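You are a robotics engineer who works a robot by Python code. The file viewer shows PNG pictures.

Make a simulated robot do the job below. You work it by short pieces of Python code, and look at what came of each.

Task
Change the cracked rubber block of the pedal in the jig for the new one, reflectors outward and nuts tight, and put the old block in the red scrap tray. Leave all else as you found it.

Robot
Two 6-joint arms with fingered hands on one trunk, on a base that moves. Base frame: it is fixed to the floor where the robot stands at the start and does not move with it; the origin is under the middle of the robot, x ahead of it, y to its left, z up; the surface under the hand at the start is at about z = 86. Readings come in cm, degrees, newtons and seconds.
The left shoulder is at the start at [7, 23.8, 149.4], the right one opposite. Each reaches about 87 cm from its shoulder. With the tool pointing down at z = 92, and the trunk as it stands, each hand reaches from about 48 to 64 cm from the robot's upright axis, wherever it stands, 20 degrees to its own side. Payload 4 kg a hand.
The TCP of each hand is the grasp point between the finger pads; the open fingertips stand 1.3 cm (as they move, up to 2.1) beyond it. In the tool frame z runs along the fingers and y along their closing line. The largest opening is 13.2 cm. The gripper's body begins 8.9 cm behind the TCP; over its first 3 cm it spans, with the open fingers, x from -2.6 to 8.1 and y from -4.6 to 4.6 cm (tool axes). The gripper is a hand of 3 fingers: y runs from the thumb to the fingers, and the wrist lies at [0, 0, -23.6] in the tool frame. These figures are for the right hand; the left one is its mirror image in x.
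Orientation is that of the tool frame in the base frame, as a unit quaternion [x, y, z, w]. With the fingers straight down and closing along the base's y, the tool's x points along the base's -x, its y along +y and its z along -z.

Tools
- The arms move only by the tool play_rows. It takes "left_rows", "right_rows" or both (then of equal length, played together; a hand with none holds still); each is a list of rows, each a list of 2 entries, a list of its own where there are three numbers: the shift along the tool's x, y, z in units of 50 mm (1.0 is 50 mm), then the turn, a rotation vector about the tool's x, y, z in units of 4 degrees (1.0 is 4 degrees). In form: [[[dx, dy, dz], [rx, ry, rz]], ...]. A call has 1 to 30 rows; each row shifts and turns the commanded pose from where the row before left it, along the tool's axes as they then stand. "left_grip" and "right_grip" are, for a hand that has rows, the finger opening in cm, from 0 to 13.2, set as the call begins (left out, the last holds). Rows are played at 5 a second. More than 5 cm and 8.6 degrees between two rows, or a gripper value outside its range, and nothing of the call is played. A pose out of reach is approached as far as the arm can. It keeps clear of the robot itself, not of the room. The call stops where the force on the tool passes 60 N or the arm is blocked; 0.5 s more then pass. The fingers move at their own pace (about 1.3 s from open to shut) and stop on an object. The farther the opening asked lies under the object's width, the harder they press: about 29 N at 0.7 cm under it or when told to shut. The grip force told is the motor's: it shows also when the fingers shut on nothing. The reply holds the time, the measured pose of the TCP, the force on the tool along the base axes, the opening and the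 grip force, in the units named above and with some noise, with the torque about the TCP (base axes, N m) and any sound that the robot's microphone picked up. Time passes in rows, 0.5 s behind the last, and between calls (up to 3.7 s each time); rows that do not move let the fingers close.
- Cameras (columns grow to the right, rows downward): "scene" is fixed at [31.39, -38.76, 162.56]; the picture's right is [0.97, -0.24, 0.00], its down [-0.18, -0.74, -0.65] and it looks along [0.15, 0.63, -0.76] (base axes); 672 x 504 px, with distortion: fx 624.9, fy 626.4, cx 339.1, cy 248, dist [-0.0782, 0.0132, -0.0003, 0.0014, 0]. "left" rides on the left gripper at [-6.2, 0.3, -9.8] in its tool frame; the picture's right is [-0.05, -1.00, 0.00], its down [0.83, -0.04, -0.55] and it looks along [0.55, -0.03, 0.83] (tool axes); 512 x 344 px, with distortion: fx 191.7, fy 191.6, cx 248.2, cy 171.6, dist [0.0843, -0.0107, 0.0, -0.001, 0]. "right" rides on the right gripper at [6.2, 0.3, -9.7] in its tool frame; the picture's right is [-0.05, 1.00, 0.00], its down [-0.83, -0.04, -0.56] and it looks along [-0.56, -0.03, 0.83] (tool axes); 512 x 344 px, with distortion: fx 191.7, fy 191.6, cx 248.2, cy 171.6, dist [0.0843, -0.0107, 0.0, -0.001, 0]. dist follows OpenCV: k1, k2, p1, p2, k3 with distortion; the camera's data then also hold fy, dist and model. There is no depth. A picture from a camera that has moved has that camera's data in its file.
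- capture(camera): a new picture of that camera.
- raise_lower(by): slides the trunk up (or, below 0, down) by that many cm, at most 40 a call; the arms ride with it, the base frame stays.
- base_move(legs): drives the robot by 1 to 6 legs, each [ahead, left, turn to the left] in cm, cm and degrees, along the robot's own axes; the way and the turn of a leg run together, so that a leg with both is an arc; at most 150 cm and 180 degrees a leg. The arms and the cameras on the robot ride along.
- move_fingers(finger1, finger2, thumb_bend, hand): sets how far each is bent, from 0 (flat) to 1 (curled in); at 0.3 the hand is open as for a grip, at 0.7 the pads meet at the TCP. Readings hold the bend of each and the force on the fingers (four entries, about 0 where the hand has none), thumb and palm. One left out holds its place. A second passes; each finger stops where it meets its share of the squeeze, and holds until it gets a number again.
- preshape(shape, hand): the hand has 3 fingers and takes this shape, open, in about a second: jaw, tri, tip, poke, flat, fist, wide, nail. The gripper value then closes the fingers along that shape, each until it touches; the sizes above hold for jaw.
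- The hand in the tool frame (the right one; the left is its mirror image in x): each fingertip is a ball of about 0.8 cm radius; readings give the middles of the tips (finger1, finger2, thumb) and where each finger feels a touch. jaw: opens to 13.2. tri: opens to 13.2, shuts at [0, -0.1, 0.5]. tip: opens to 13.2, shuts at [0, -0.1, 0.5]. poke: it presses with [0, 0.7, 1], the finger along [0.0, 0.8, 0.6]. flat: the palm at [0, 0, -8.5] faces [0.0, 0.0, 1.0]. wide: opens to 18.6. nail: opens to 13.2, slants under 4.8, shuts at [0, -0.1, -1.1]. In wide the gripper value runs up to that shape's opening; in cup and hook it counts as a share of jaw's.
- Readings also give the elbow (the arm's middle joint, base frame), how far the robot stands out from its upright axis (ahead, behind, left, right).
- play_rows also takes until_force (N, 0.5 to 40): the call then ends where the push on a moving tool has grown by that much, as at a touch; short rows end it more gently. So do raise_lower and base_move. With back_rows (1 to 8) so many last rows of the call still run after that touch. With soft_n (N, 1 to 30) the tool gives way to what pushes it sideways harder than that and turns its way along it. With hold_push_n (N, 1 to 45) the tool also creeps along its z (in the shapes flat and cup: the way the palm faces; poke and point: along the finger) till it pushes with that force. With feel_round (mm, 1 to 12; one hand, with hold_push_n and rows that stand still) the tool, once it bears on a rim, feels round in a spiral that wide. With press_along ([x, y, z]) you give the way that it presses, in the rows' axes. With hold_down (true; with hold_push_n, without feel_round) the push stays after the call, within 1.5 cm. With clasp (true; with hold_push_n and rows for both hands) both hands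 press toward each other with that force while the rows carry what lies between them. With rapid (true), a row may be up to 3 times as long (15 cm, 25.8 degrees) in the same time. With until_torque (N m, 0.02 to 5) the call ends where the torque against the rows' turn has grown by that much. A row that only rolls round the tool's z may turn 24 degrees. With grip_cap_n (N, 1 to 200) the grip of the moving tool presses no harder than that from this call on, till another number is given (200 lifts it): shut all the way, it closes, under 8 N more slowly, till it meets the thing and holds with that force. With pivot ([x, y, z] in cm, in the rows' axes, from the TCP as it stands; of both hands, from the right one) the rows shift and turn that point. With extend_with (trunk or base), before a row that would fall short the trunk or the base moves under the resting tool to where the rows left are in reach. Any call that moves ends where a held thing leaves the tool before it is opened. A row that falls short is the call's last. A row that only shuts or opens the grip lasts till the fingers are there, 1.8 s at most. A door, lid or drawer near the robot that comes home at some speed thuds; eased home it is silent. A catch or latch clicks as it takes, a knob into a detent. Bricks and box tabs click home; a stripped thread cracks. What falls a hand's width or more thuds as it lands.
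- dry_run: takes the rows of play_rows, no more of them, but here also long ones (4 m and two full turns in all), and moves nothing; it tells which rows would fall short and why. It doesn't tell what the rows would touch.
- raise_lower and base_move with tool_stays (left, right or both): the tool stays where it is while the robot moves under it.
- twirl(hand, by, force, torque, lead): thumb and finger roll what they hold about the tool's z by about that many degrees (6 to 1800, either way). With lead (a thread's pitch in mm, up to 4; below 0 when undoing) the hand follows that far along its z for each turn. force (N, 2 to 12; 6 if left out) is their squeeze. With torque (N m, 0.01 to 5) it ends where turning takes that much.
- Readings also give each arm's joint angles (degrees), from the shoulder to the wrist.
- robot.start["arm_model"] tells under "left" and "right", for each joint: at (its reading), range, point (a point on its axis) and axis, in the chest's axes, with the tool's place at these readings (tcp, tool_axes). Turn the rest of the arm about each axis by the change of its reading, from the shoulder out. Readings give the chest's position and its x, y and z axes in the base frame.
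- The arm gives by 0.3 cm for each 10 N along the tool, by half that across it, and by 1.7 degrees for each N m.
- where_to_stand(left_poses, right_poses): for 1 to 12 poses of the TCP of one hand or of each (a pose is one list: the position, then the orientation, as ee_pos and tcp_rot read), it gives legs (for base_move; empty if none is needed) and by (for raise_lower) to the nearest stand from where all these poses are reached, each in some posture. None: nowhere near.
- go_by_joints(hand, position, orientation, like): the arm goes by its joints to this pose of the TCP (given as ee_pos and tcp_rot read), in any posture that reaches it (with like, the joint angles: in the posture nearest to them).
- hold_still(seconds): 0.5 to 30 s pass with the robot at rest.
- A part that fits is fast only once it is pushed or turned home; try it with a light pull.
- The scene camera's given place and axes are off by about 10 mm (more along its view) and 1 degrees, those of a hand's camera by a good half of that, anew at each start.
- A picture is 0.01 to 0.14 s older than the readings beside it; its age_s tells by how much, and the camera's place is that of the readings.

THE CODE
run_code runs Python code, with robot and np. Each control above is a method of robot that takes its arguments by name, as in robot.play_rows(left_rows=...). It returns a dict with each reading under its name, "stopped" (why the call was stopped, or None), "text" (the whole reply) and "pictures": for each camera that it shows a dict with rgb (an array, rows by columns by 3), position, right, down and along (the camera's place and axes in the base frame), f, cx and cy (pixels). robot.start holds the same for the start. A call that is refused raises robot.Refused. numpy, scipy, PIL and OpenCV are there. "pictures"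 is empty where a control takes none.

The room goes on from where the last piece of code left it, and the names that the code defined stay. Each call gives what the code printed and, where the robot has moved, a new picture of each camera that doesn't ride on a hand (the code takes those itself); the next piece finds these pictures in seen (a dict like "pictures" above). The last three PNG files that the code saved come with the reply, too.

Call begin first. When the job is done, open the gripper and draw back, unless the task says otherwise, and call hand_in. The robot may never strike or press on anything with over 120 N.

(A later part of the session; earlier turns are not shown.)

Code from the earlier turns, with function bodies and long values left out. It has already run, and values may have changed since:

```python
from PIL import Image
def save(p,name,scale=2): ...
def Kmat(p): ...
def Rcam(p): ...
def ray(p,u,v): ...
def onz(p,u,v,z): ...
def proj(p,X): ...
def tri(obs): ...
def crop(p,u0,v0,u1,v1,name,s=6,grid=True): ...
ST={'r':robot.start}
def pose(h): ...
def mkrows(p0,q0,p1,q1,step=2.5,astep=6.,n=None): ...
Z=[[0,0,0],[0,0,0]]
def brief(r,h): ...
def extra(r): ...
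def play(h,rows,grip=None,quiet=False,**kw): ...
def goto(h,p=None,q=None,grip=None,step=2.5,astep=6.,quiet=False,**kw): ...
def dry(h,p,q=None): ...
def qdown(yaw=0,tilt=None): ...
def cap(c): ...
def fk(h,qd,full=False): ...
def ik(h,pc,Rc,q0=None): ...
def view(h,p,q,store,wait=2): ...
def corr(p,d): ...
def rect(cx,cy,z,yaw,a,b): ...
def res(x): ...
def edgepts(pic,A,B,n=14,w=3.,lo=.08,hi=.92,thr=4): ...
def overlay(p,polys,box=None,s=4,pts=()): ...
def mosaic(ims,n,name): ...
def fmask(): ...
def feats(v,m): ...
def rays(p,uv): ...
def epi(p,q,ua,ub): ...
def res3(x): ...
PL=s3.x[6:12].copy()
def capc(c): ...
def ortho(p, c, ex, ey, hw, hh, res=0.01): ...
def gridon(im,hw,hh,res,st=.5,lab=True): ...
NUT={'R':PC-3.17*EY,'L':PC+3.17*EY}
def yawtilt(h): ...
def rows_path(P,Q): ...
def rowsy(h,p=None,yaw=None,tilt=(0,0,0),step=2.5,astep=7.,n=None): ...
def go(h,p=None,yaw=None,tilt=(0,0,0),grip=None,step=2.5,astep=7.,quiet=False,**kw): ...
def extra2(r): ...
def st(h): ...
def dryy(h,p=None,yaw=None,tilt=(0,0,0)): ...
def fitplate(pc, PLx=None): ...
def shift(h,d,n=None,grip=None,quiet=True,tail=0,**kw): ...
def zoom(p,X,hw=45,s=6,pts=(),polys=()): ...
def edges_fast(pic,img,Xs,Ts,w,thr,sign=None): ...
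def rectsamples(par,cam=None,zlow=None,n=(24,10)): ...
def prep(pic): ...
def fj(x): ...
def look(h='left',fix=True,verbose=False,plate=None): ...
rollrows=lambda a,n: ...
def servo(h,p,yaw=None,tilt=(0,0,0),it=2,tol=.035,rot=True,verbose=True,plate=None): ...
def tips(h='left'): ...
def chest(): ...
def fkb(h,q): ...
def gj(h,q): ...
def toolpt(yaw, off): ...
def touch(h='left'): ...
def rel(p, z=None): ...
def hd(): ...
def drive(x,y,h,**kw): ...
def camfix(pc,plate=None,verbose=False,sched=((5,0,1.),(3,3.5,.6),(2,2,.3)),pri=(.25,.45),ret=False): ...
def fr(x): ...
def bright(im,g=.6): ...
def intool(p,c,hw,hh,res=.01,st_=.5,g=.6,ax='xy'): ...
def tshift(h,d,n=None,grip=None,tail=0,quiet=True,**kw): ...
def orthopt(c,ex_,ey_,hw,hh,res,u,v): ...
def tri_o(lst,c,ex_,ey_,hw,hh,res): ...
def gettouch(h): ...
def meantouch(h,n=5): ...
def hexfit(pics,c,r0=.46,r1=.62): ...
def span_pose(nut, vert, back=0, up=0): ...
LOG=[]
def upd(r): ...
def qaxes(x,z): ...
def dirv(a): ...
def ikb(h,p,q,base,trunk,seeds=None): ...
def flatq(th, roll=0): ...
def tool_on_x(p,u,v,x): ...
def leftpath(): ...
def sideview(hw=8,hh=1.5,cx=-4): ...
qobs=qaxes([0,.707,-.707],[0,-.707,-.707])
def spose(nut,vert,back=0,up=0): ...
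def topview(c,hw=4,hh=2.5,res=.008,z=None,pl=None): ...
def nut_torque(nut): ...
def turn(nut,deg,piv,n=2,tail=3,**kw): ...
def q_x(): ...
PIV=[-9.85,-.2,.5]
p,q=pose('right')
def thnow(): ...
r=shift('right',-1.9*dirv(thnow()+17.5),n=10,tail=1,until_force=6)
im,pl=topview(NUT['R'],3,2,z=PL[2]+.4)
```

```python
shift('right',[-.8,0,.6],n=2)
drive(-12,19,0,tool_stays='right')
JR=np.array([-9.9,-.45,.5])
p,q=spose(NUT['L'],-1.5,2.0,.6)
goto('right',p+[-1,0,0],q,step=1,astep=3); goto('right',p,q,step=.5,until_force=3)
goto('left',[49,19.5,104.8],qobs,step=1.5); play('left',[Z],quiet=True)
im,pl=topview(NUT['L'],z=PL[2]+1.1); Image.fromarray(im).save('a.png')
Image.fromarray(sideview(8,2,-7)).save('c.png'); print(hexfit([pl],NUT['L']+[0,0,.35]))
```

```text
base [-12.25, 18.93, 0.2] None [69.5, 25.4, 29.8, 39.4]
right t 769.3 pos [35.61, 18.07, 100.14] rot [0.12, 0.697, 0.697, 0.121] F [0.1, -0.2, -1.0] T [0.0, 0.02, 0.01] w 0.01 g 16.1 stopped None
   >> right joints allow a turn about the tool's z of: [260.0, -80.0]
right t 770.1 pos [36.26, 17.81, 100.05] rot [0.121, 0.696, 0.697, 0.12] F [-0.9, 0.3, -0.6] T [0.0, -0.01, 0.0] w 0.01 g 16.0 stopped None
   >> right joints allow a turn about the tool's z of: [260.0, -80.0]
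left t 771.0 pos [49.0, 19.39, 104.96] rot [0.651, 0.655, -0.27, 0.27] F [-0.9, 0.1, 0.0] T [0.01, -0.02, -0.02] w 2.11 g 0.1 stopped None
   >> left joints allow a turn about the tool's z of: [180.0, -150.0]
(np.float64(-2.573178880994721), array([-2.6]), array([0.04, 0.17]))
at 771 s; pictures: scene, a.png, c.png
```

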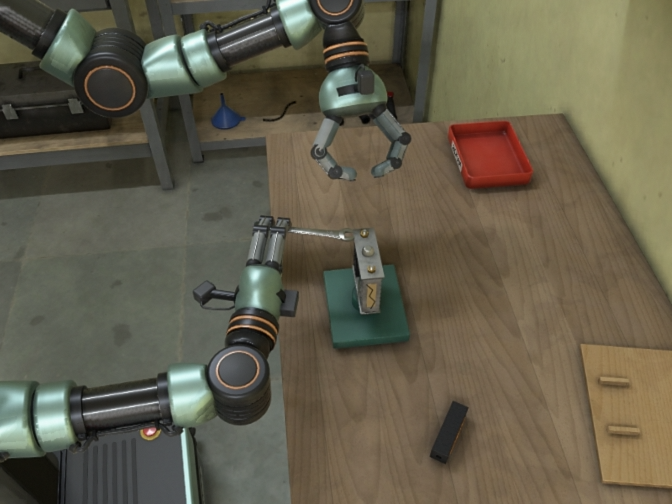

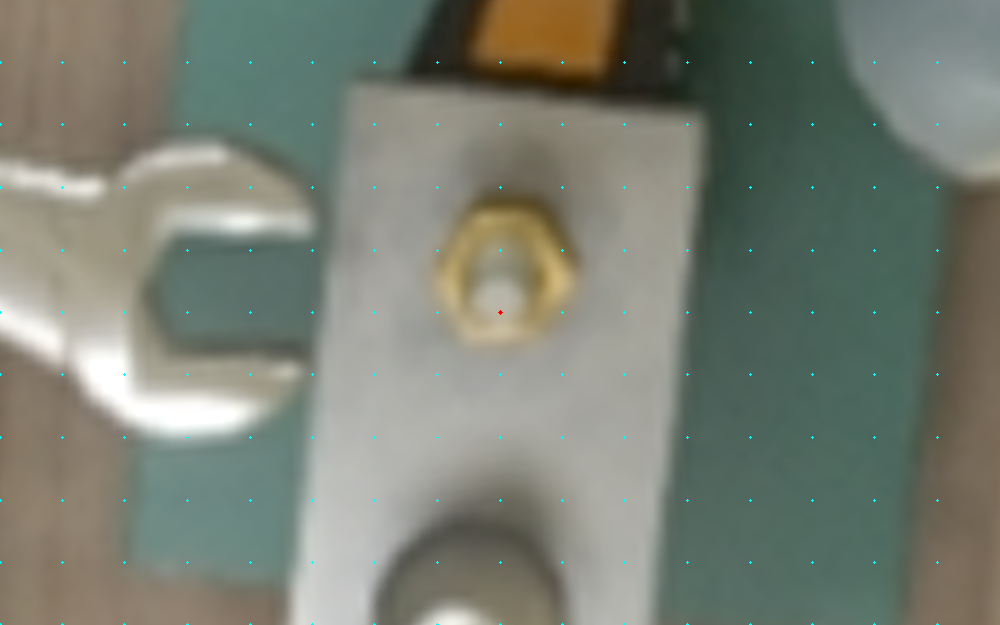

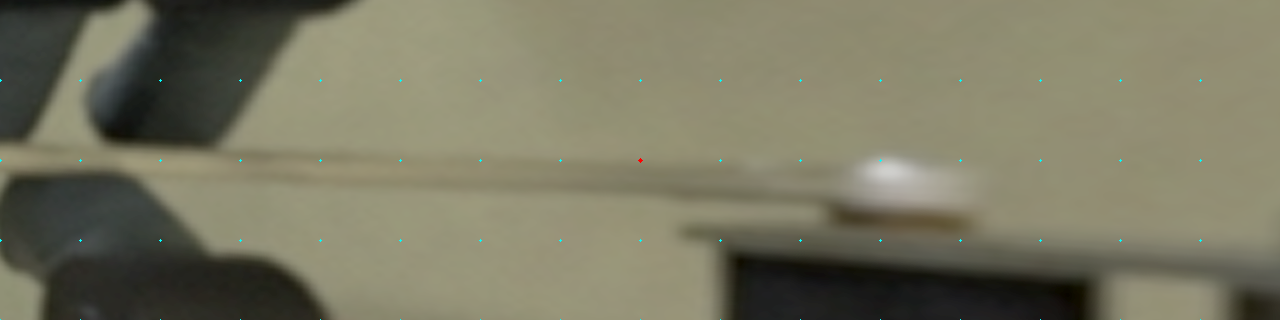

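```python
shift('right',.6*dirv(-2)+[0,-.03,0],n=2)
shift('right',[0,0,-.45],n=3,tail=1)
ims=[topview(NUT['L'],2.5,2,z=PL[2]+.5)[0]]
r=shift('right',1.65*dirv(-2),n=16,tail=2,until_force=6); brief(r,'right')
ims.append(topview(NUT['L'],2.5,2,z=PL[2]+.5)[0]); mosaic(ims,2,'a.png')
Image.fromarray(sideview(8,2,-7)).save('c.png'); touch('right')
```

```text
right t 777.0 pos [38.56, 17.65, 99.5] rot [0.12, 0.697, 0.697, 0.121] F [-1.9, 1.1, -0.7] T [0.02, 0.02, 0.0] w 0.01 g 16.1 stopped None
    right_touch: [[1.22, 0.22, 0.48], [-1.13, 0.24, 0.49], [-0.02, -0.19, 0.37]]
at 777 s; pictures: scene, a.png, c.png
```

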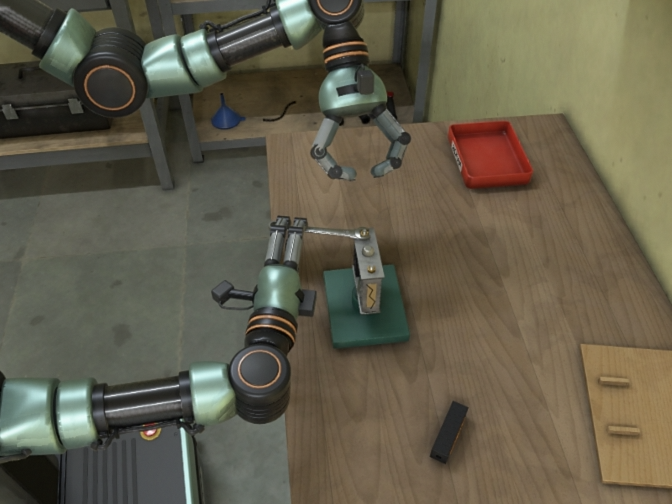

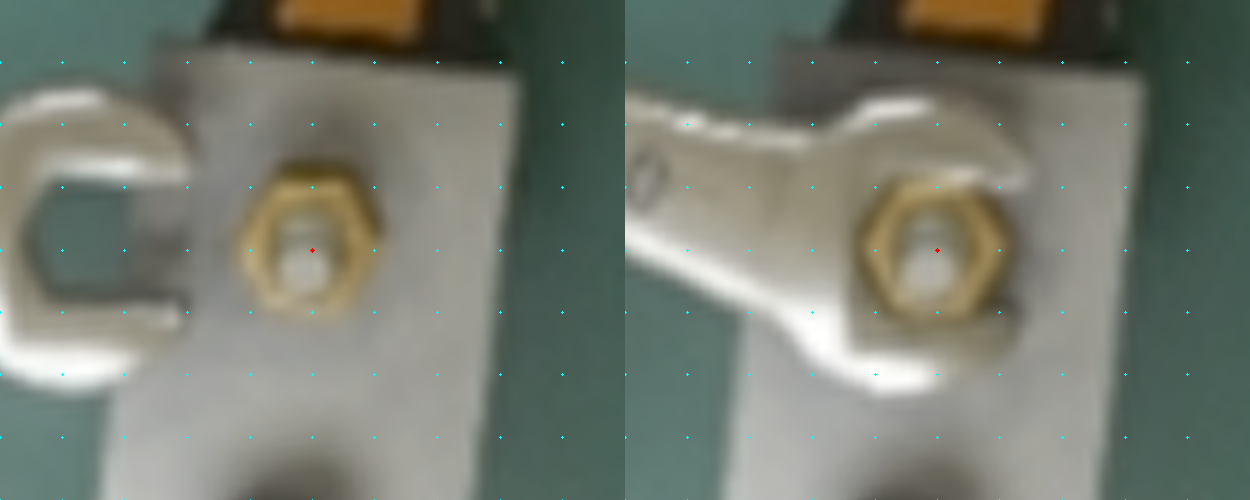

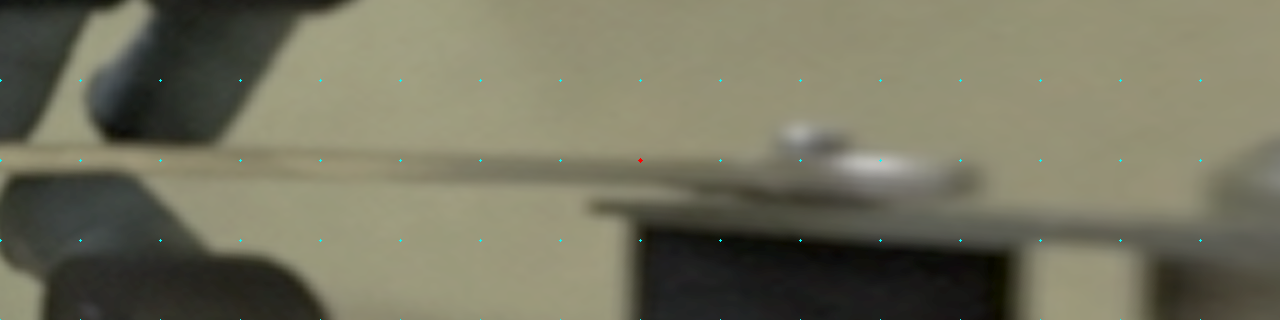

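```python
play('right',[Z]*4,0.0,grip_cap_n=28,quiet=True)
for k in range(8):
    tq=turn(NUT['L'],3,PIV,tail=5)
    if abs(tq)>1.0 or ST['r']['stopped']: break
im,pl=topview(NUT['L'],2,2,z=PL[2]+.5); Image.fromarray(im).save('a.png')
```

```text
th -16.4 torque 0.02 F [ 1.79 -0.47 -0.06] T [0.02, 0.02, 0.02] touch [[1.25, 0.23, 0.6], [-1.08, 0.23, 0.57], [0.01, -0.12, 0.41]] 
th -13.7 torque -0.04 F [ 2.22 -0.18  0.63] T [0.02, 0.0, 0.04] touch [[1.28, 0.21, 0.48], [-1.09, 0.21, 0.45], [-0.06, -0.12, 0.43]] 
th -10.3 torque -0.07 F [ 2.29 -0.52  0.57] T [0.0, 0.02, 0.0] touch [[1.17, 0.21, 0.46], [-1.09, 0.21, 0.5], [-0.01, -0.11, 0.42]] 
th -7.6 torque -0.01 F [ 2.09 -0.68  0.14] T [0.01, 0.03, 0.02] touch [[1.15, 0.17, 0.48], [-1.11, 0.23, 0.52], [-0.02, -0.12, 0.4]] 
th -4.8 torque -0.02 F [ 0.98 -0.64  0.49] T [0.04, 0.04, 0.04] touch [[1.19, 0.14, 0.51], [-1.11, 0.2, 0.52], [0.0, -0.11, 0.4]] 
th -1.4 torque -0.04 F [-0.2  -0.55  0.8 ] T [0.06, 0.01, 0.04] touch [[1.18, 0.18, 0.49], [-1.12, 0.2, 0.59], [-0.01, -0.1, 0.47]] 
th 1.2 torque -0.04 F [-0.42 -0.36  0.45] T [-0.01, 0.03, 0.0] touch [[1.16, 0.22, 0.5], [-1.02, 0.19, 0.56], [0.01, -0.08, 0.42]] 
th 4.8 torque -0.03 F [-0.57 -0.61  0.5 ] T [-0.01, 0.03, 0.02] touch [[1.19, 0.16, 0.46], [-1.05, 0.2, 0.48], [0.06, -0.08, 0.4]]
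at 790 s; pictures: scene, a.png
```

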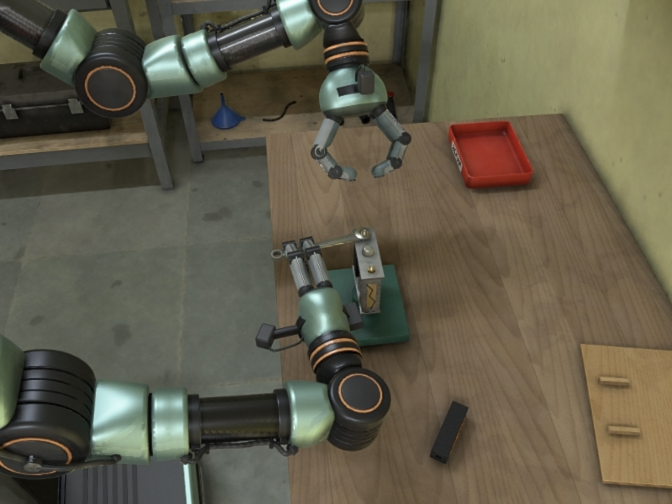

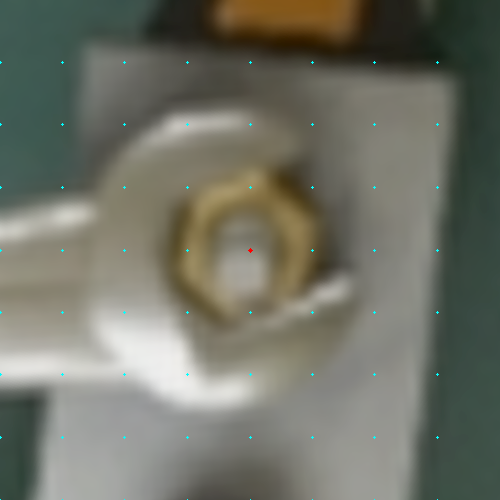

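```python
turn(NUT['L'],-2.5,PIV)
r=shift('right',-2.0*dirv(thnow()+17.5),n=10,tail=1,until_force=6); brief(r,'right')
play('right',[Z]*2,0.0,grip_cap_n=16,quiet=True)
shift('right',[-.5,0,1.5],n=2)
im,pl=topview(NUT['L'],3,2,z=PL[2]+.4); print('L',hexfit([pl],NUT['L']+[0,0,.35]))
goto('left',[50,26,108],qobs)
goto('right',[36,2,102],flatq(-10),step=1.2,astep=3)
goto('right',[41,-8,102],flatq(-20),step=1.2,astep=3)
drive(-9,3,-13,tool_stays='right')
r=upd(robot.raise_lower(by=9,tool_stays='right')); extra2(r); print(r['chest position'],r['right_joint angles'],r['left_ee_pos'],r['left_joint angles']); touch('right')
```

```text
th 2.0 torque 0.01 F [ 0.08 -0.55  0.07] T [-0.02, 0.01, 0.02] touch [[1.19, 0.23, 0.53], [-1.1, 0.16, 0.53], [0.04, -0.1, 0.36]] 
right t 793.4 pos [36.34, 13.45, 99.62] rot [-0.013, 0.707, 0.707, -0.012] F [-1.1, 0.4, -0.7] T [-0.03, 0.01, -0.02] w 0.01 g 27.8 stopped None
L (np.float64(18.61133612664724), array([18.6]), array([0.04, 0.18]))
left t 796.3 pos [49.98, 25.97, 108.04] rot [0.654, 0.653, -0.268, 0.272] F [0.8, 0.8, 0.4] T [-0.03, -0.04, -0.05] w 2.11 g 0.0 stopped None
   >> left joints allow a turn about the tool's z of: [180.0, -150.0]
right t 799.3 pos [36.04, 1.94, 102.0] rot [0.059, 0.705, 0.704, 0.061] F [-0.4, 0.7, -0.2] T [-0.01, 0.03, 0.0] w 0.01 g 16.7 stopped None
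   >> right joints allow a turn about the tool's z of: [260.0, -70.0]
right t 801.9 pos [41.15, -8.05, 101.87] rot [0.124, 0.697, 0.696, 0.122] F [0.1, -1.2, -1.0] T [0.01, 0.0, 0.02] w 0.01 g 15.9 stopped None
   >> right joints allow a turn about the tool's z of: [270.0, -70.0]
base [-8.98, 2.9, -12.8] None [69.2, 26.1, 29.4, 29.4]
[-8.5, 2.84, 145.65] [17.2, -1.1, 0.0, 52.2, 91.7, -82.5, -110.7] [53.18, -4.24, 116.97] [43.9, -0.3, 0.0, 68.5, 46.8, -105.4, 15.8]
    right_touch: [[1.18, 0.16, 0.48], [-1.05, 0.24, 0.55], [-0.02, -0.16, 0.45]]
at 810 s; pictures: scene
```

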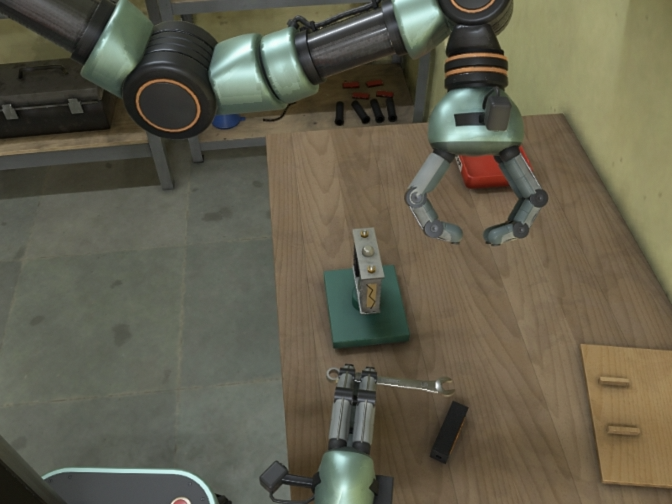

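```python
go('left',[51,8,106],-120,astep=6)
OFF={'R':np.array([.6,-.06,0]),'L':np.array([-.6,-.06,0])}
def nutpose(k,yaw,h): return NUT[k]+[0,0,h]-qdown(yaw).apply(OFF[k])
go('left',nutpose('R',-160,1.8),-160,grip=1.7)
pf=servo('left',nutpose('R',-160,.7),-160)
r=shift('left',[0,0,-1.3],n=13,until_force=2.5); print(r['stopped']); touch('left')
pf=look(verbose=True); print('nut in tool',pf['q'].inv().apply(NUT['R']-pf['tcp']))
ims=[zoom(pf,NUT['R'],45,6,pts=[NUT['R']+[0,0,.9]])]
shift('left',[0,0,.05],n=1)
r=play('left',[Z]*7,0.0,grip_cap_n=12,quiet=True); T=meantouch('left',2); tips('left')
pf=look(); print('nut in tool',pf['q'].inv().apply(NUT['R']-pf['tcp']))
ims.append(zoom(pf,NUT['R'],45,6,pts=[NUT['R']+[0,0,.9]])); mosaic(ims,2,'a.png')
```

```text
left t 812.5 pos [51.08, 7.95, 105.97] yaw -120.0 tilt [ 0.  -0.3] F [-0.1, -0.4, -0.4] T [0.0, -0.04, 0.02] w 2.11 g 0.1 
left t 814.2 pos [46.57, 8.63, 100.76] yaw -160.0 tilt [-0.   0.2] F [0.3, -1.1, 0.1] T [0.02, -0.02, 0.01] w 1.65 g 0.1 
servo err [0.03 0.12 0.04] [0.   0.21 0.16]
stopped in row 11 (left hand): the force on the tool changed by as much as was asked; the commanded pose now lies on the row's line, as far along as the tool got
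camfix [ 0.08 -0.08 -0.01  0.24 -0.26 -0.06] jig 63 / 69 plate 36 / 54
nut in tool [ 0.68 -0.15 -0.04]
   touch [[nan, nan, nan], [0.88, 0.4, -0.4], [0.44, -0.53, -0.38]] ff [0.0, 7.8, 0.1, 0.0, 10.4, 0.0] w 0.03 F [-0.89  2.32  1.99]
   tips [[-1.24, -0.1, -1.42], [1.22, 0.84, -1.03], [0.05, -1.19, -1.17]] ff [0.0, 7.8, 0.1, 0.0, 10.4, 0.0] w 0.03 g 12.5 F [-0.94, 2.45, 2.05] T [0.06, -0.02, 0.02]
nut in tool [ 0.65 -0.11 -0.  ]
at 822 s; pictures: scene, a.png
```

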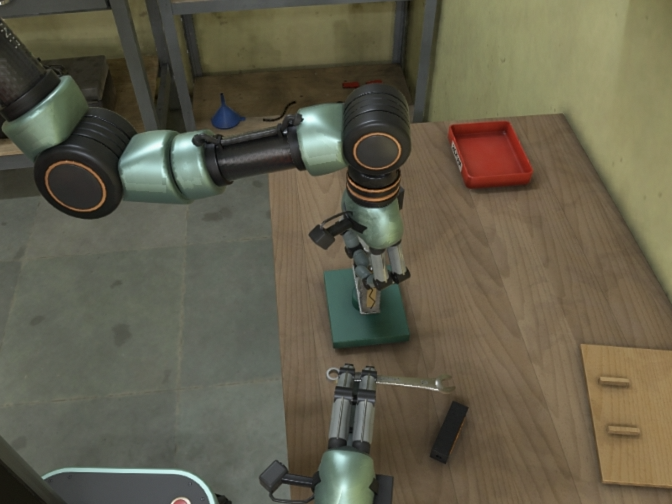

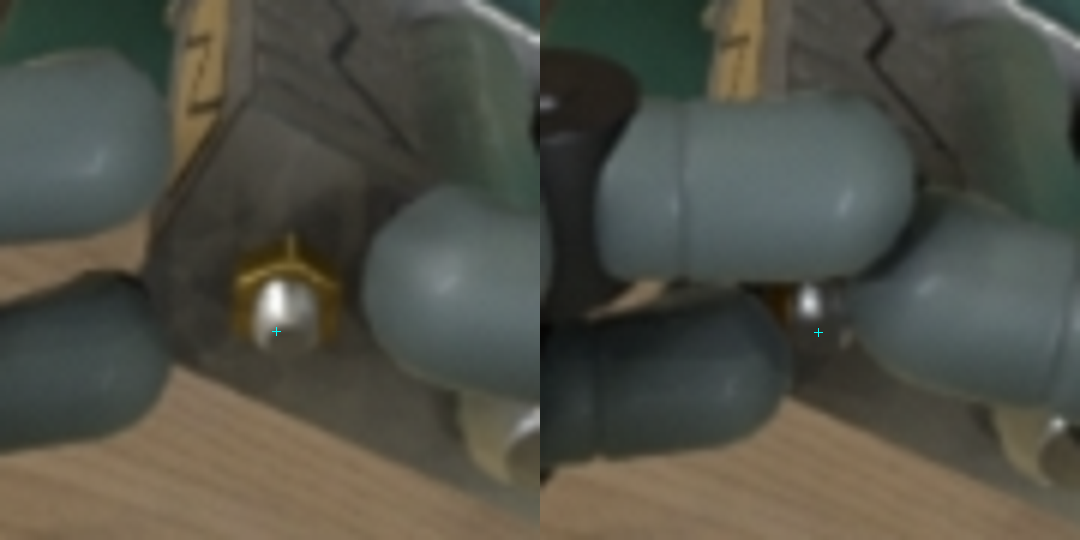

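```python
def roll(h,deg,piv,rise=0.,grip=None,head=0,tail=0,astep=7.,**kw):
    n=max(1,int(np.ceil(abs(deg)/astep)))
    rows=[Z]*head+[[[0,0,float(-rise/n/5)],[0,0,float(-deg/n/4)]]]*n+[Z]*tail
    return play(h,rows,grip,quiet=True,pivot=[float(a) for a in piv],**kw)
PV=[.65,-.1,0]
for k in range(4):
    r=roll('left',25,PV,tail=2,astep=5); print(round(yawtilt('left')[0]),gettouch('left'),r['left_finger forces'],r['left_mean force'],r['left_wrist_torque'],r['stopped'])
play('left',[Z]*3,1.7,quiet=True)
pf=look(verbose=True); print('nut in tool',pf['q'].inv().apply(NUT['R']-pf['tcp']),hexfit([pf],NUT['R']+[0,0,.35]))
mosaic([zoom(pf,NUT['R'],45,6),topview(NUT['R'],1.5,1.5,.0055,z=PL[2]+.4,pl=pf)[0]],2,'a.png')
```

```text
-135 [None, [0.85, 0.48, -0.42], [0.45, -0.65, -0.31]] [0.0, 8.5, 0.1, 0.1, 10.1, 0.0] [-0.84, 2.49, 2.35] [-0.02, -0.01, -0.01] None
-110 [None, [0.83, 0.46, -0.37], [0.41, -0.66, -0.4]] [0.0, 9.5, 0.1, 0.0, 9.8, 0.1] [0.59, 3.13, 2.81] [0.03, 0.0, 0.01] None
-85 [None, [0.82, 0.39, -0.48], [0.43, -0.63, -0.4]] [0.1, 9.9, 0.0, 0.0, 9.3, 0.1] [-1.13, 1.82, 2.63] [0.02, 0.03, -0.02] None
-60 [None, [0.82, 0.35, -0.38], [0.46, -0.57, -0.38]] [0.1, 10.1, 0.1, 0.0, 9.2, 0.0] [-0.65, 1.96, 2.13] [0.01, 0.02, -0.03] None
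camfix [-0.   -0.07 -0.06  0.09  0.13  0.11] jig 52 / 64 plate 52 / 72
nut in tool [ 0.75 -0.   -0.01] (np.float64(10.958344791729354), array([11.]), array([ 0.12, -0.3 ]))
at 830 s; pictures: scene, a.png
```

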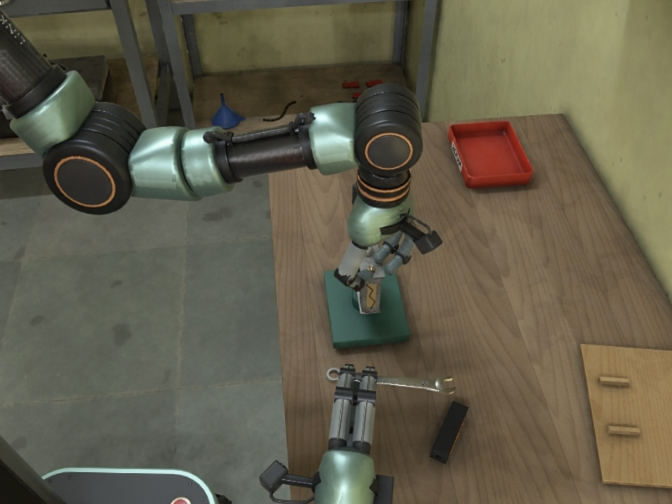

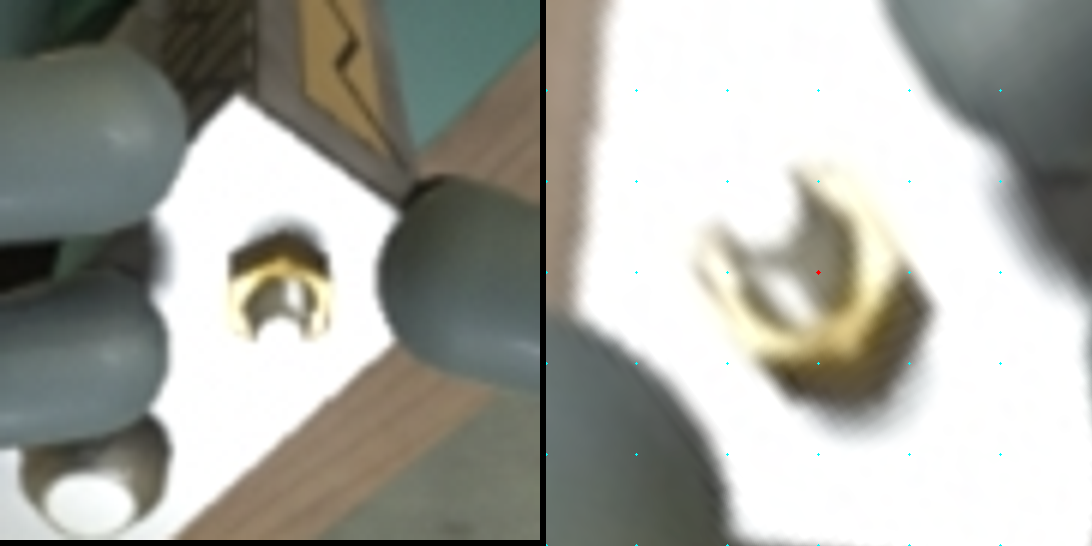

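```python
import inspect
print(OFF)
print(pose('left'),pose('right'))
```

```text
{'R': array([ 0.6 , -0.06,  0.  ]), 'L': array([-0.6 , -0.06,  0.  ])}
(array([47.58,  8.33, 98.84]), Rotation.from_matrix(array([[-0.5 ,  0.86, -0.01],
                            [ 0.86,  0.5 , -0.  ],
                            [ 0.  , -0.01, -1.  ]]))) (array([ 41.05,  -7.7 , 102.03]), Rotation.from_matrix(array([[-0.94,  0.  ,  0.34],
                            [ 0.34,  0.  ,  0.94],
                            [ 0.  ,  1.  , -0.  ]])))
at 830 s; pictures: none, as the robot has not moved
```

```python
pl=look('left',verbose=True); print(pl['tcp'],pl['tcp_read'],yawtilt(pl['q']) if 'yawtilt' in globals() else '')
save(pl,'a.png',2)
Image.fromarray(intool(pl,[.65,0,-.1],2.5,2.0,.006)).save('b.png')
ps=cap('scene'); save(ps,'c.png',2)
tips('left'); print(ST['r']['text'])
```

```text
camfix [-0.   -0.07 -0.06  0.11  0.13  0.13] jig 50 / 64 plate 52 / 72
Traceback (most recent call last):
  File "code107", line 1, in <module>
    pl=look('left',verbose=True); print(pl['tcp'],pl['tcp_read'],yawtilt(pl['q']) if 'yawtilt' in globals() else '')
                                                                 ~~~~~~~^^^^^^^^^
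  File "code18", line 3, in yawtilt
    p,q=pose(h); z=q.apply([0,0,1]); ax=np.cross([0,0,-1],z); s=np.linalg.norm(ax)
        ~~~~^^^
  File "code3", line 7, in pose
    r=ST['r']; return np.array(r[h+'_ee_pos'],float),Rot.from_quat(r[h+'_tcp_rot'])
                                 ~^~~~~~~~~~
TypeError: unsupported operand type(s) for +: 'scipy.spatial.transform._rotation.Rotation' and 'str'
at 830 s; pictures: none, as the robot has not moved
```

```python
print(pl['tcp'],pl['tcp_read'],yawtilt('left'))
save(pl,'a.png',2)
Image.fromarray(intool(pl,[.65,0,-.1],2.5,2.0,.006)).save('b.png')
ps=cap('scene'); save(ps,'c.png',2)
tips('left'); print(ST['r']['text'])
```

```text
[47.63  8.18 98.72] [47.58  8.33 98.84] (np.float64(-59.74564209199171), array([-0.07,  0.57,  0.  ]))
   tips [[-1.17, 1.62, -1.1], [1.17, 1.7, -1.05], [0.03, -1.83, -1.23]] ff [0.0, 0.0, 0.0, 0.0, 0.1, 0.1] w 1.76 g 0.0 F [0.04, 0.59, 1.16] T [-0.01, 0.03, -0.03]
time_s: 829.6
left_ee_pos: [47.58, 8.33, 98.84]
left_tcp_rot: [0.498, 0.867, -0.003, -0.004]
left_contact_force: [-0.8, 0.5, 0.1]
left_mean force: [0.04, 0.59, 1.16]
left_wrist_torque: [-0.01, 0.03, -0.03]
left_width: 1.76
left_grip_force: 0.0
left_shape: nail
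left_bend: [0.71, 0.7, 0.55]
left_finger forces: [0.0, 0.0, 0.0, 0.0, 0.1, 0.1]
left_fingertips: [[-1.17, 1.62, -1.1], [1.17, 1.7, -1.05], [0.03, -1.83, -1.23]]
left_joint angles: [23.5, -8.3, 0.0, 80.6, -7.6, -104.4, 44.6]
left_elbow: [17.35, 16.68, 117.76]
right_ee_pos: [41.05, -7.7, 102.03]
right_tcp_rot: [0.125, 0.698, 0.695, 0.122]
right_contact_force: [-0.1, 0.2, 0.6]
right_mean force: [0.03, -0.09, -0.41]
right_wrist_torque: [-0.02, 0.02, 0.01]
right_width: 0.01
right_grip_force: 15.7
right_shape: jaw
right_bend: [0.7, 0.7, 0.7]
right_finger forces: [8.6, 7.0, 0.0, 0.0, 16.1, 0.1]
right_fingertips: [[1.19, 0.72, 0.5], [-1.26, 0.72, 0.49], [-0.03, -0.64, 0.57]]
right_touch: [[1.25, 0.16, 0.5], [-1.05, 0.18, 0.39], [0.01, -0.21, 0.53]]
right_joint angles: [17.2, -1.1, 0.0, 52.3, 91.6, -82.5, -110.5]
right_elbow: [4.85, -23.91, 115.88]
left joints allow a turn about the tool's z of: [210.0, -120.0]
trunk travel left (down, up): [-90.2, 3.8]
robot x, y, heading: [-8.98, 2.9, -12.8]
stands out: [60.9, 26.1, 30.0, 29.4]
chest position: [-8.53, 2.85, 145.58]
chest axes: [[0.9747, -0.2234, -0.0027], [0.2234, 0.9747, 0.0001], [0.0026, -0.0007, 1.0]]
at 830 s; pictures: a.png, b.png, c.png
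```

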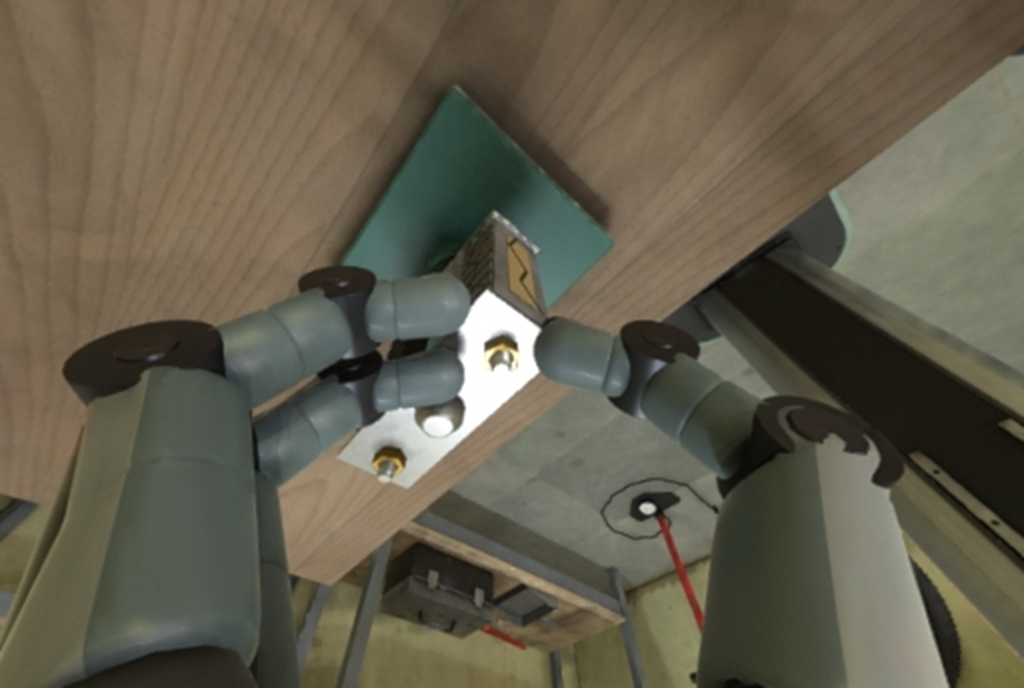

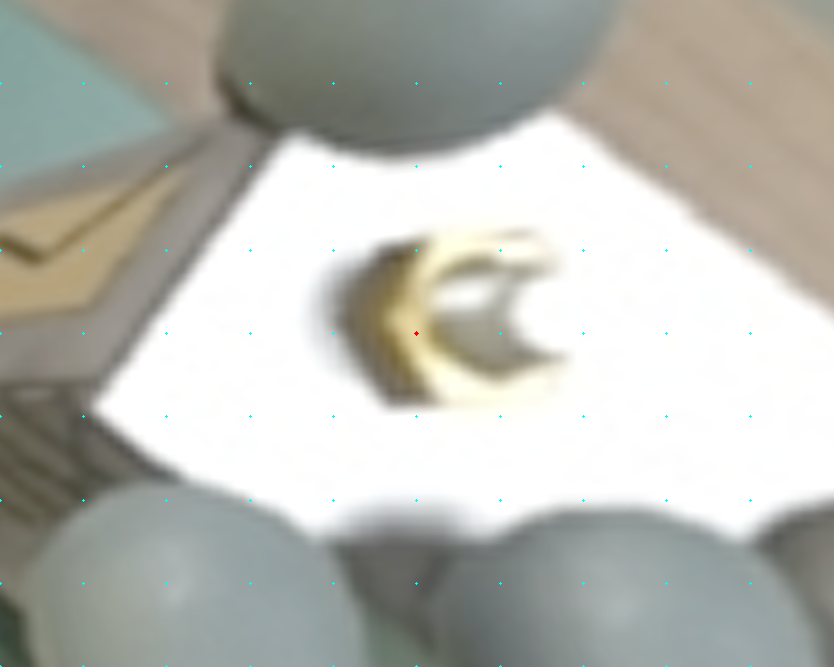

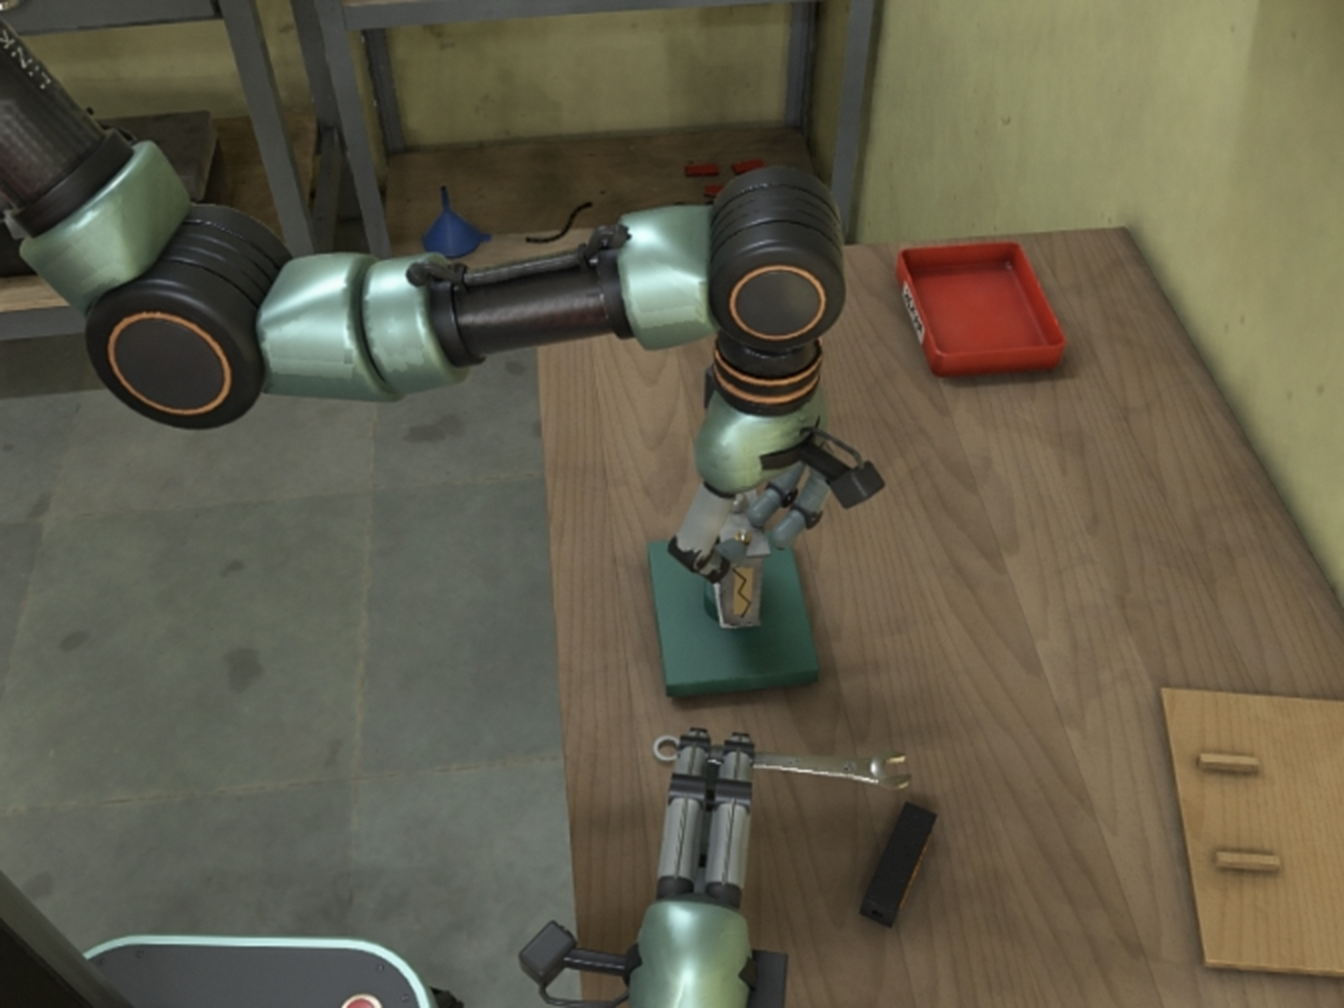

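```python
PVS={'R':[.68,-.08,0],'L':[-.62,-.08,0]}
def stroke(k,deg=100,rise=None,verbose=True,back=True,opn=1.7,capn=12,pic=False):
    pv=PVS[k]; rise=(deg/360*PITCH[0]) if rise is None else rise
    out=None
    if back: roll('left',-deg,pv,grip=opn,tail=1,astep=8.)
    r=play('left',[Z]*3,0,quiet=True,grip_cap_n=capn)
    w0=r['left_width']; t0=r.get('left_touch'); F0=r.get('left_mean force')
    r=roll('left',deg,pv,rise=rise,tail=2,astep=8.)
    if verbose: print('w %.2f->%.2f'%(w0,r['left_width']),'ff',r['left_finger forces'][:2],r['left_finger forces'][4],'touch',r.get('left_touch'),'F',F0,r.get('left_mean force'),'T',r['left_wrist_torque'],r['stopped'] or '')
    if pic: out=look('left')
    return out
def opn(w=1.7): return play('left',[Z]*2,w,quiet=True)
PITCH=[.1]
ims=[]
for i in range(3):
    p=stroke('R',100,pic=True); opn()
    p2=look('left'); print(p2['tcp'],p2['q'].inv().apply(NUT['R']-p2['tcp']),yawtilt('left')[0])
    ims+= [intool(p,[.65,0,-.1],1.6,1.3,.008),intool(p2,[.65,0,-.1],1.6,1.3,.008)]
mosaic(ims,2,'a.png'); print(LOG[-3:])
```

```text
w 0.21->0.03 ff [0.1, 10.4] 9.5 touch [None, [0.79, 0.53, -0.35], [0.49, -0.43, -0.29]] F [-0.37, -0.14, 0.31] [1.09, -0.49, 2.53] T [0.01, 0.03, -0.02] 
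[47.69  8.16 98.72] [ 0.78 -0.05 -0.02] -60.100646595874835
w 0.31->0.12 ff [0.1, 9.3] 9.5 touch [None, [0.8, 0.5, -0.41], [0.5, -0.5, -0.36]] F [-0.14, -0.22, 0.35] [-0.29, 0.77, 2.48] T [0.02, 0.01, -0.06] 
[47.63  8.12 98.74] [0.79 0.03 0.01] -60.001455561654744
w 0.35->0.02 ff [0.2, 11.6] 9.9 touch [None, [0.99, 0.49, -0.69], [0.52, -0.46, -0.4]] F [0.13, -0.03, 0.16] [1.21, -1.3, 1.7] T [0.02, 0.05, 0.0] 
[47.64  8.19 98.7 ] [ 0.73 -0.01 -0.04] -60.001455561654744
[]
at 857 s; pictures: scene, a.png
```

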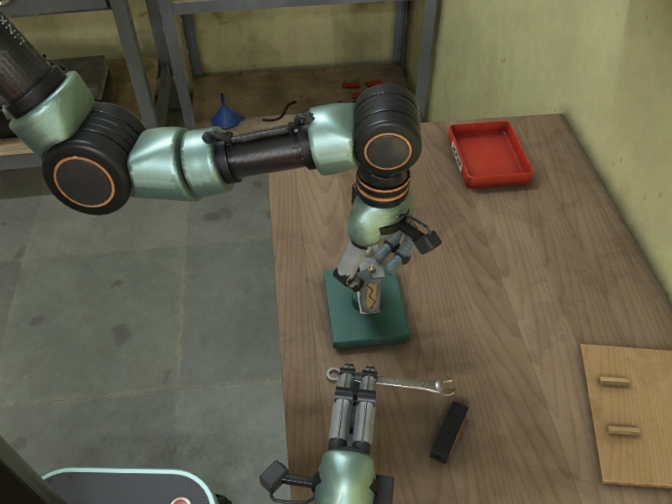

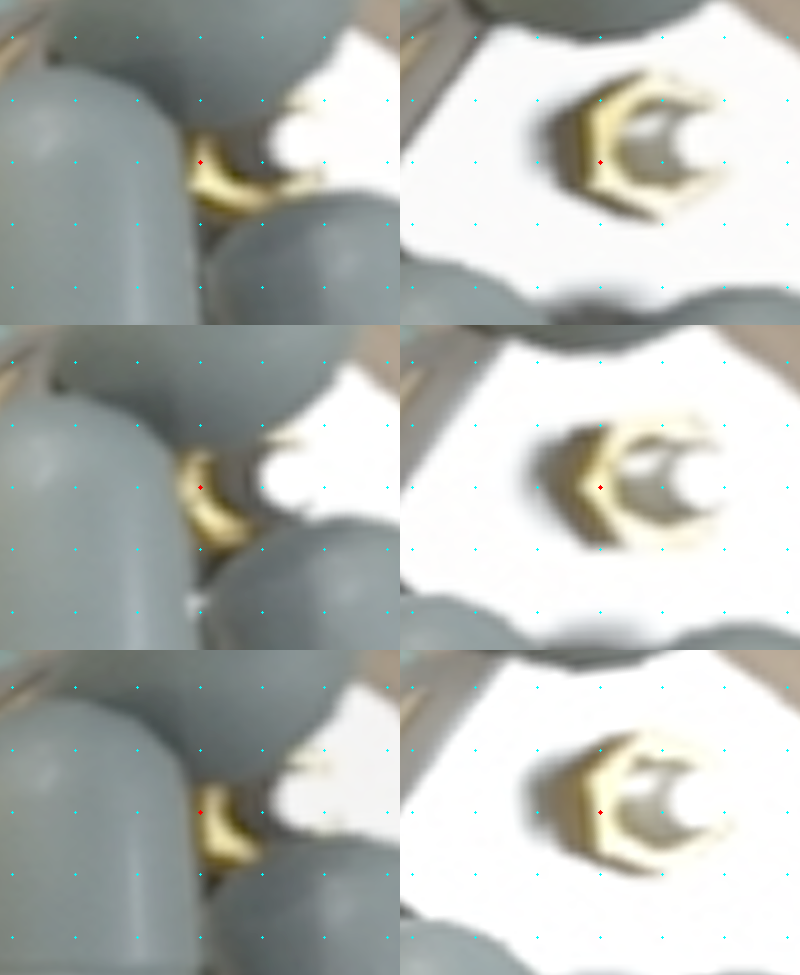

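```python
TURNED={'R':417.,'L':20.}
ims=[]
for i in range(7):
    stroke('R',100); opn(); TURNED['R']+=100
    if i%2==0:
        p2=look('left'); print(p2['tcp'],p2['q'].inv().apply(NUT['R']-p2['tcp']))
        ims+= [intool(p2,p2['q'].inv().apply(NUT['R']-p2['tcp']),1.6,1.3,.008)]
mosaic(ims,2,'a.png'); print(LOG[-3:],TURNED)
```

```text
w 0.21->0.00 ff [0.0, 11.0] 8.6 touch [None, [0.92, 0.41, -0.54], [0.45, -0.36, -0.64]] F [0.1, -0.24, 0.39] [-0.23, 0.62, 0.76] T [0.0, 0.03, 0.0] 
[47.65  8.13 98.71] [ 0.79  0.01 -0.03]
w 0.28->0.00 ff [0.0, 14.1] 10.0 touch [None, [0.91, 0.44, -0.79], [0.46, -0.49, -0.4]] F [0.3, -0.1, 0.75] [-1.24, 1.72, 2.85] T [-0.02, 0.06, -0.02] 
w 0.03->0.00 ff [0.0, 11.3] 14.2 touch [None, [0.8, 0.39, -0.8], [0.38, -0.46, -0.73]] F [-0.06, 0.05, 0.3] [0.01, 1.77, 2.36] T [-0.03, 0.0, -0.03] 
[47.61  8.13 98.73] [ 0.77  0.05 -0.01]
w 0.15->0.00 ff [0.0, 11.2] 12.0 touch [None, [0.9, 0.4, -0.83], [0.43, -0.44, -0.66]] F [0.33, -0.29, 0.34] [1.19, 1.62, 1.95] T [0.02, 0.02, -0.05] 
w 0.22->0.13 ff [0.0, 6.1] 5.8 touch [None, [1.08, 0.28, -0.87], [0.39, -0.55, -0.72]] F [-0.21, -0.29, 0.34] [2.47, 0.67, 2.45] T [-0.04, 0.0, -0.04] 
[47.67  8.14 98.77] [ 0.79 -0.02  0.03]
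w 0.13->0.03 ff [0.0, 10.1] 12.6 touch [None, [0.91, 0.4, -0.9], [0.42, -0.39, -0.83]] F [-0.2, -0.1, 0.37] [1.24, -0.29, 2.48] T [0.03, -0.02, -0.02] 
w 0.23->0.02 ff [0.0, 10.4] 12.5 touch [None, [0.84, 0.35, -0.87], [0.35, -0.45, -0.78]] F [0.16, -0.17, 0.56] [0.77, 1.53, 3.07] T [0.0, -0.02, 0.0] 
[47.65  8.14 98.7 ] [ 0.78 -0.   -0.04]
[] {'R': 1117.0, 'L': 20.0}
at 923 s; pictures: scene, a.png
```

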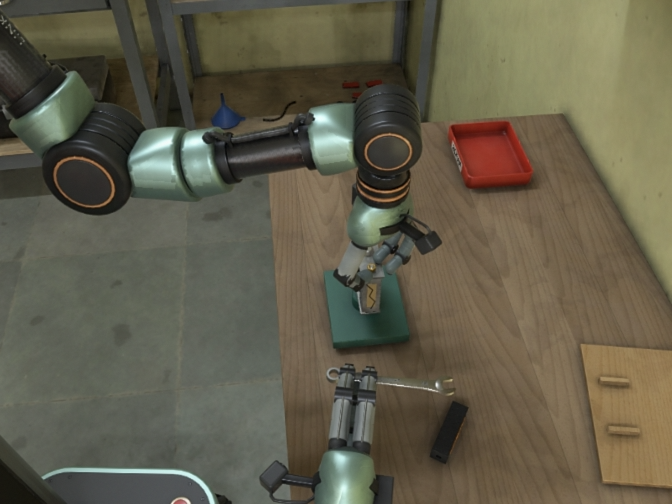

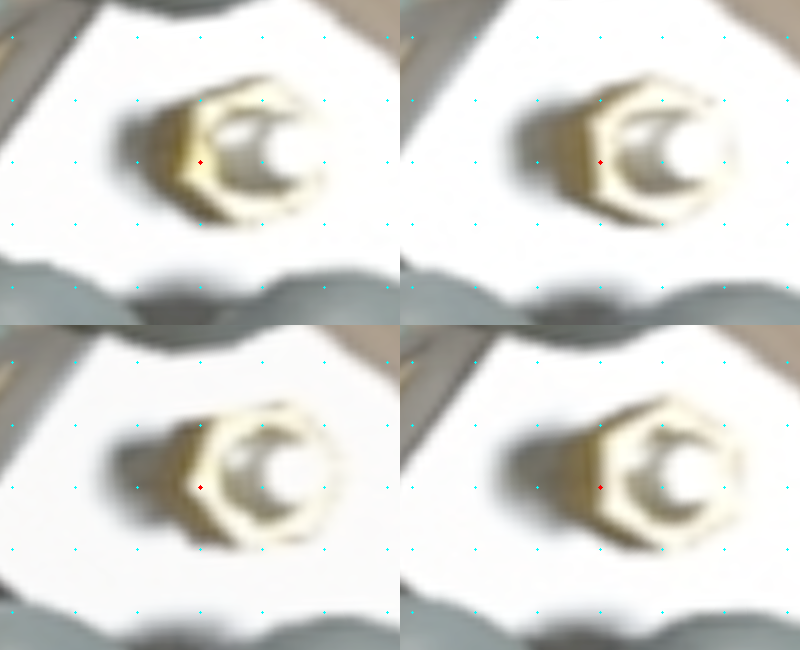

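```python
shift('left',[0,0,.6]); roll('left',-36,[.68,-.08,0],tail=1)
pf=servo('left',NUT['R']+[0,0,.55]-qdown(-96).apply([0,-.05,0]),-96)
pf=servo('left',NUT['R']+[0,0,-.12]-qdown(-96).apply([0,-.05,0]),-96)
ims=[intool(pf,pf['q'].inv().apply(NUT['R']-pf['tcp']),2.6,2.2,.01)]
r=play('left',[Z]*4,0,quiet=True,grip_cap_n=8); tips('left'); print(r.get('left_touch'))
pf=look('left'); ims+=[intool(pf,pf['q'].inv().apply(NUT['R']-pf['tcp']),2.6,2.2,.01)]
mosaic(ims,2,'a.png')
```

```text
servo err [ 0.   -0.02 -0.08] [0.03 0.12 0.24]
servo err [ 0.   -0.01 -0.04] [ 0.18 -0.34 -0.19]
   tips [[-1.21, 0.56, -1.16], [1.19, 0.58, -1.16], [-0.01, -1.3, -1.29]] ff [0.7, 0.6, 0.1, 0.1, 3.3, 0.1] w 0.31 g 7.5 F [0.09, 0.34, 4.29] T [0.01, -0.02, 0.01]
[[-1.02, 0.41, -0.72], [0.91, 0.37, -0.65], [-0.02, -0.81, -0.9]]
at 928 s; pictures: scene, a.png
```

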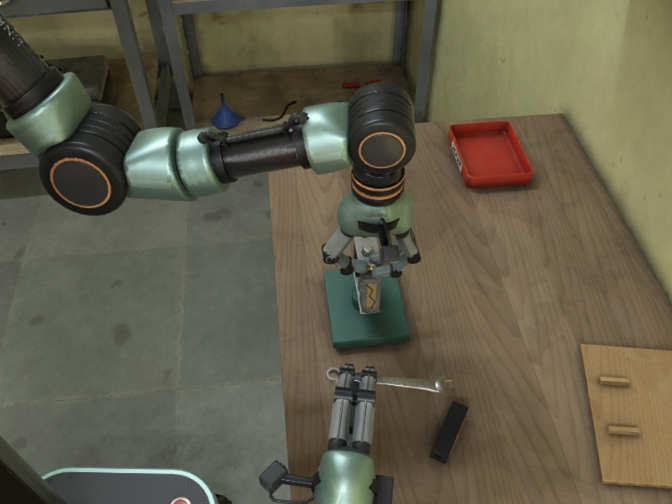

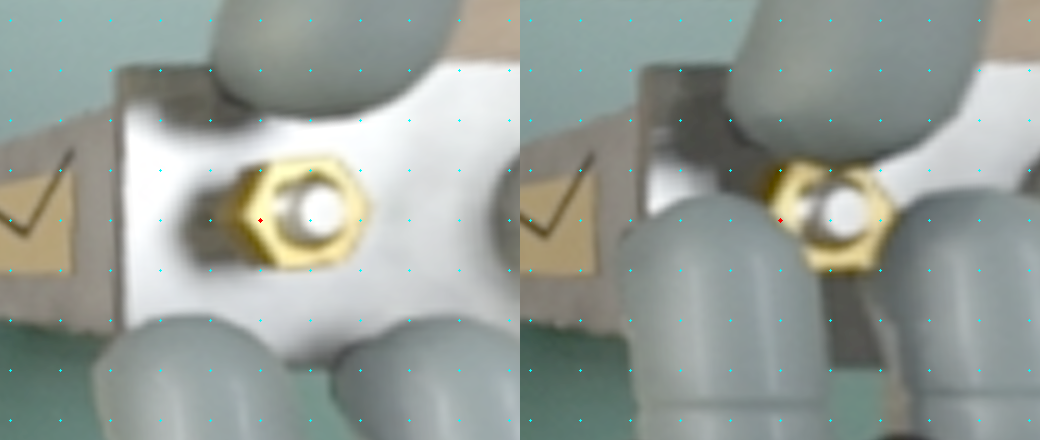

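```python
opn(1.4)
pf=look('left'); ims=[intool(pf,pf['q'].inv().apply(NUT['R']-pf['tcp']),2.6,2.2,.01)]
r=upd(robot.twirl(hand='left',by=-200,lead=-1,force=6)); print(r['text'])
pf=look('left'); ims+=[intool(pf,pf['q'].inv().apply(NUT['R']-pf['tcp']),2.6,2.2,.01)]; print(pf['tcp'],yawtilt('left'))
mosaic(ims,2,'a.png')
```

```text
time_s: 931.6
left_ee_pos: [46.99, 8.92, 98.56]
left_tcp_rot: [0.745, 0.668, 0.002, -0.002]
left_contact_force: [-3.7, 0.4, 1.5]
left_mean force: [-1.97, -0.03, 1.56]
left_wrist_torque: [0.0, -0.04, 0.0]
left_width: 0.9
left_grip_force: 5.5
left_shape: nail
left_bend: [0.73, 0.73, 0.9]
left_finger forces: [0.0, 0.0, 0.0, 0.1, 2.8, 0.0]
left_fingertips: [[-1.18, 1.09, -1.33], [1.25, 1.16, -1.15], [0.12, -1.06, -1.28]]
left_touch: [-, -, [0.13, -0.4, -1.22]]
left_joint angles: [22.0, -8.1, 0.0, 82.5, -8.1, -104.5, 7.7]
left_elbow: [16.51, 17.06, 117.44]
right_ee_pos: [41.02, -7.69, 102.05]
right_tcp_rot: [0.125, 0.698, 0.695, 0.122]
right_contact_force: [0.4, -0.9, 0.1]
right_mean force: [-0.25, -0.15, -0.34]
right_wrist_torque: [0.02, 0.01, 0.02]
right_width: 0.01
right_grip_force: 15.5
right_shape: jaw
right_bend: [0.7, 0.7, 0.7]
right_finger forces: [8.3, 7.2, 0.0, 0.0, 16.0, 0.0]
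right_fingertips: [[1.28, 0.75, 0.48], [-1.2, 0.72, 0.48], [0.03, -0.69, 0.35]]
right_touch: [[1.15, 0.22, 0.51], [-1.11, 0.22, 0.52], [0.05, -0.11, 0.48]]
right_joint angles: [17.3, -1.1, 0.0, 52.2, 91.6, -82.5, -110.6]
right_elbow: [4.93, -24.1, 116.21]
trunk travel left (down, up): [-90.2, 3.8]
robot x, y, heading: [-8.98, 2.9, -12.8]
stands out: [59.9, 26.1, 29.9, 29.4]
chest position: [-8.58, 2.86, 145.65]
chest axes: [[0.9747, -0.2234, -0.002], [0.2234, 0.9747, 0.0002], [0.0019, -0.0006, 1.0]]
fingers rolled: 0.0
strokes: 0
stopped: the grip shut on nothing
[47.1   8.76 98.55] (np.float64(-96.23838036287225), array([ 0.32, -0.02,  0.  ]))
at 932 s; pictures: scene, a.png
```

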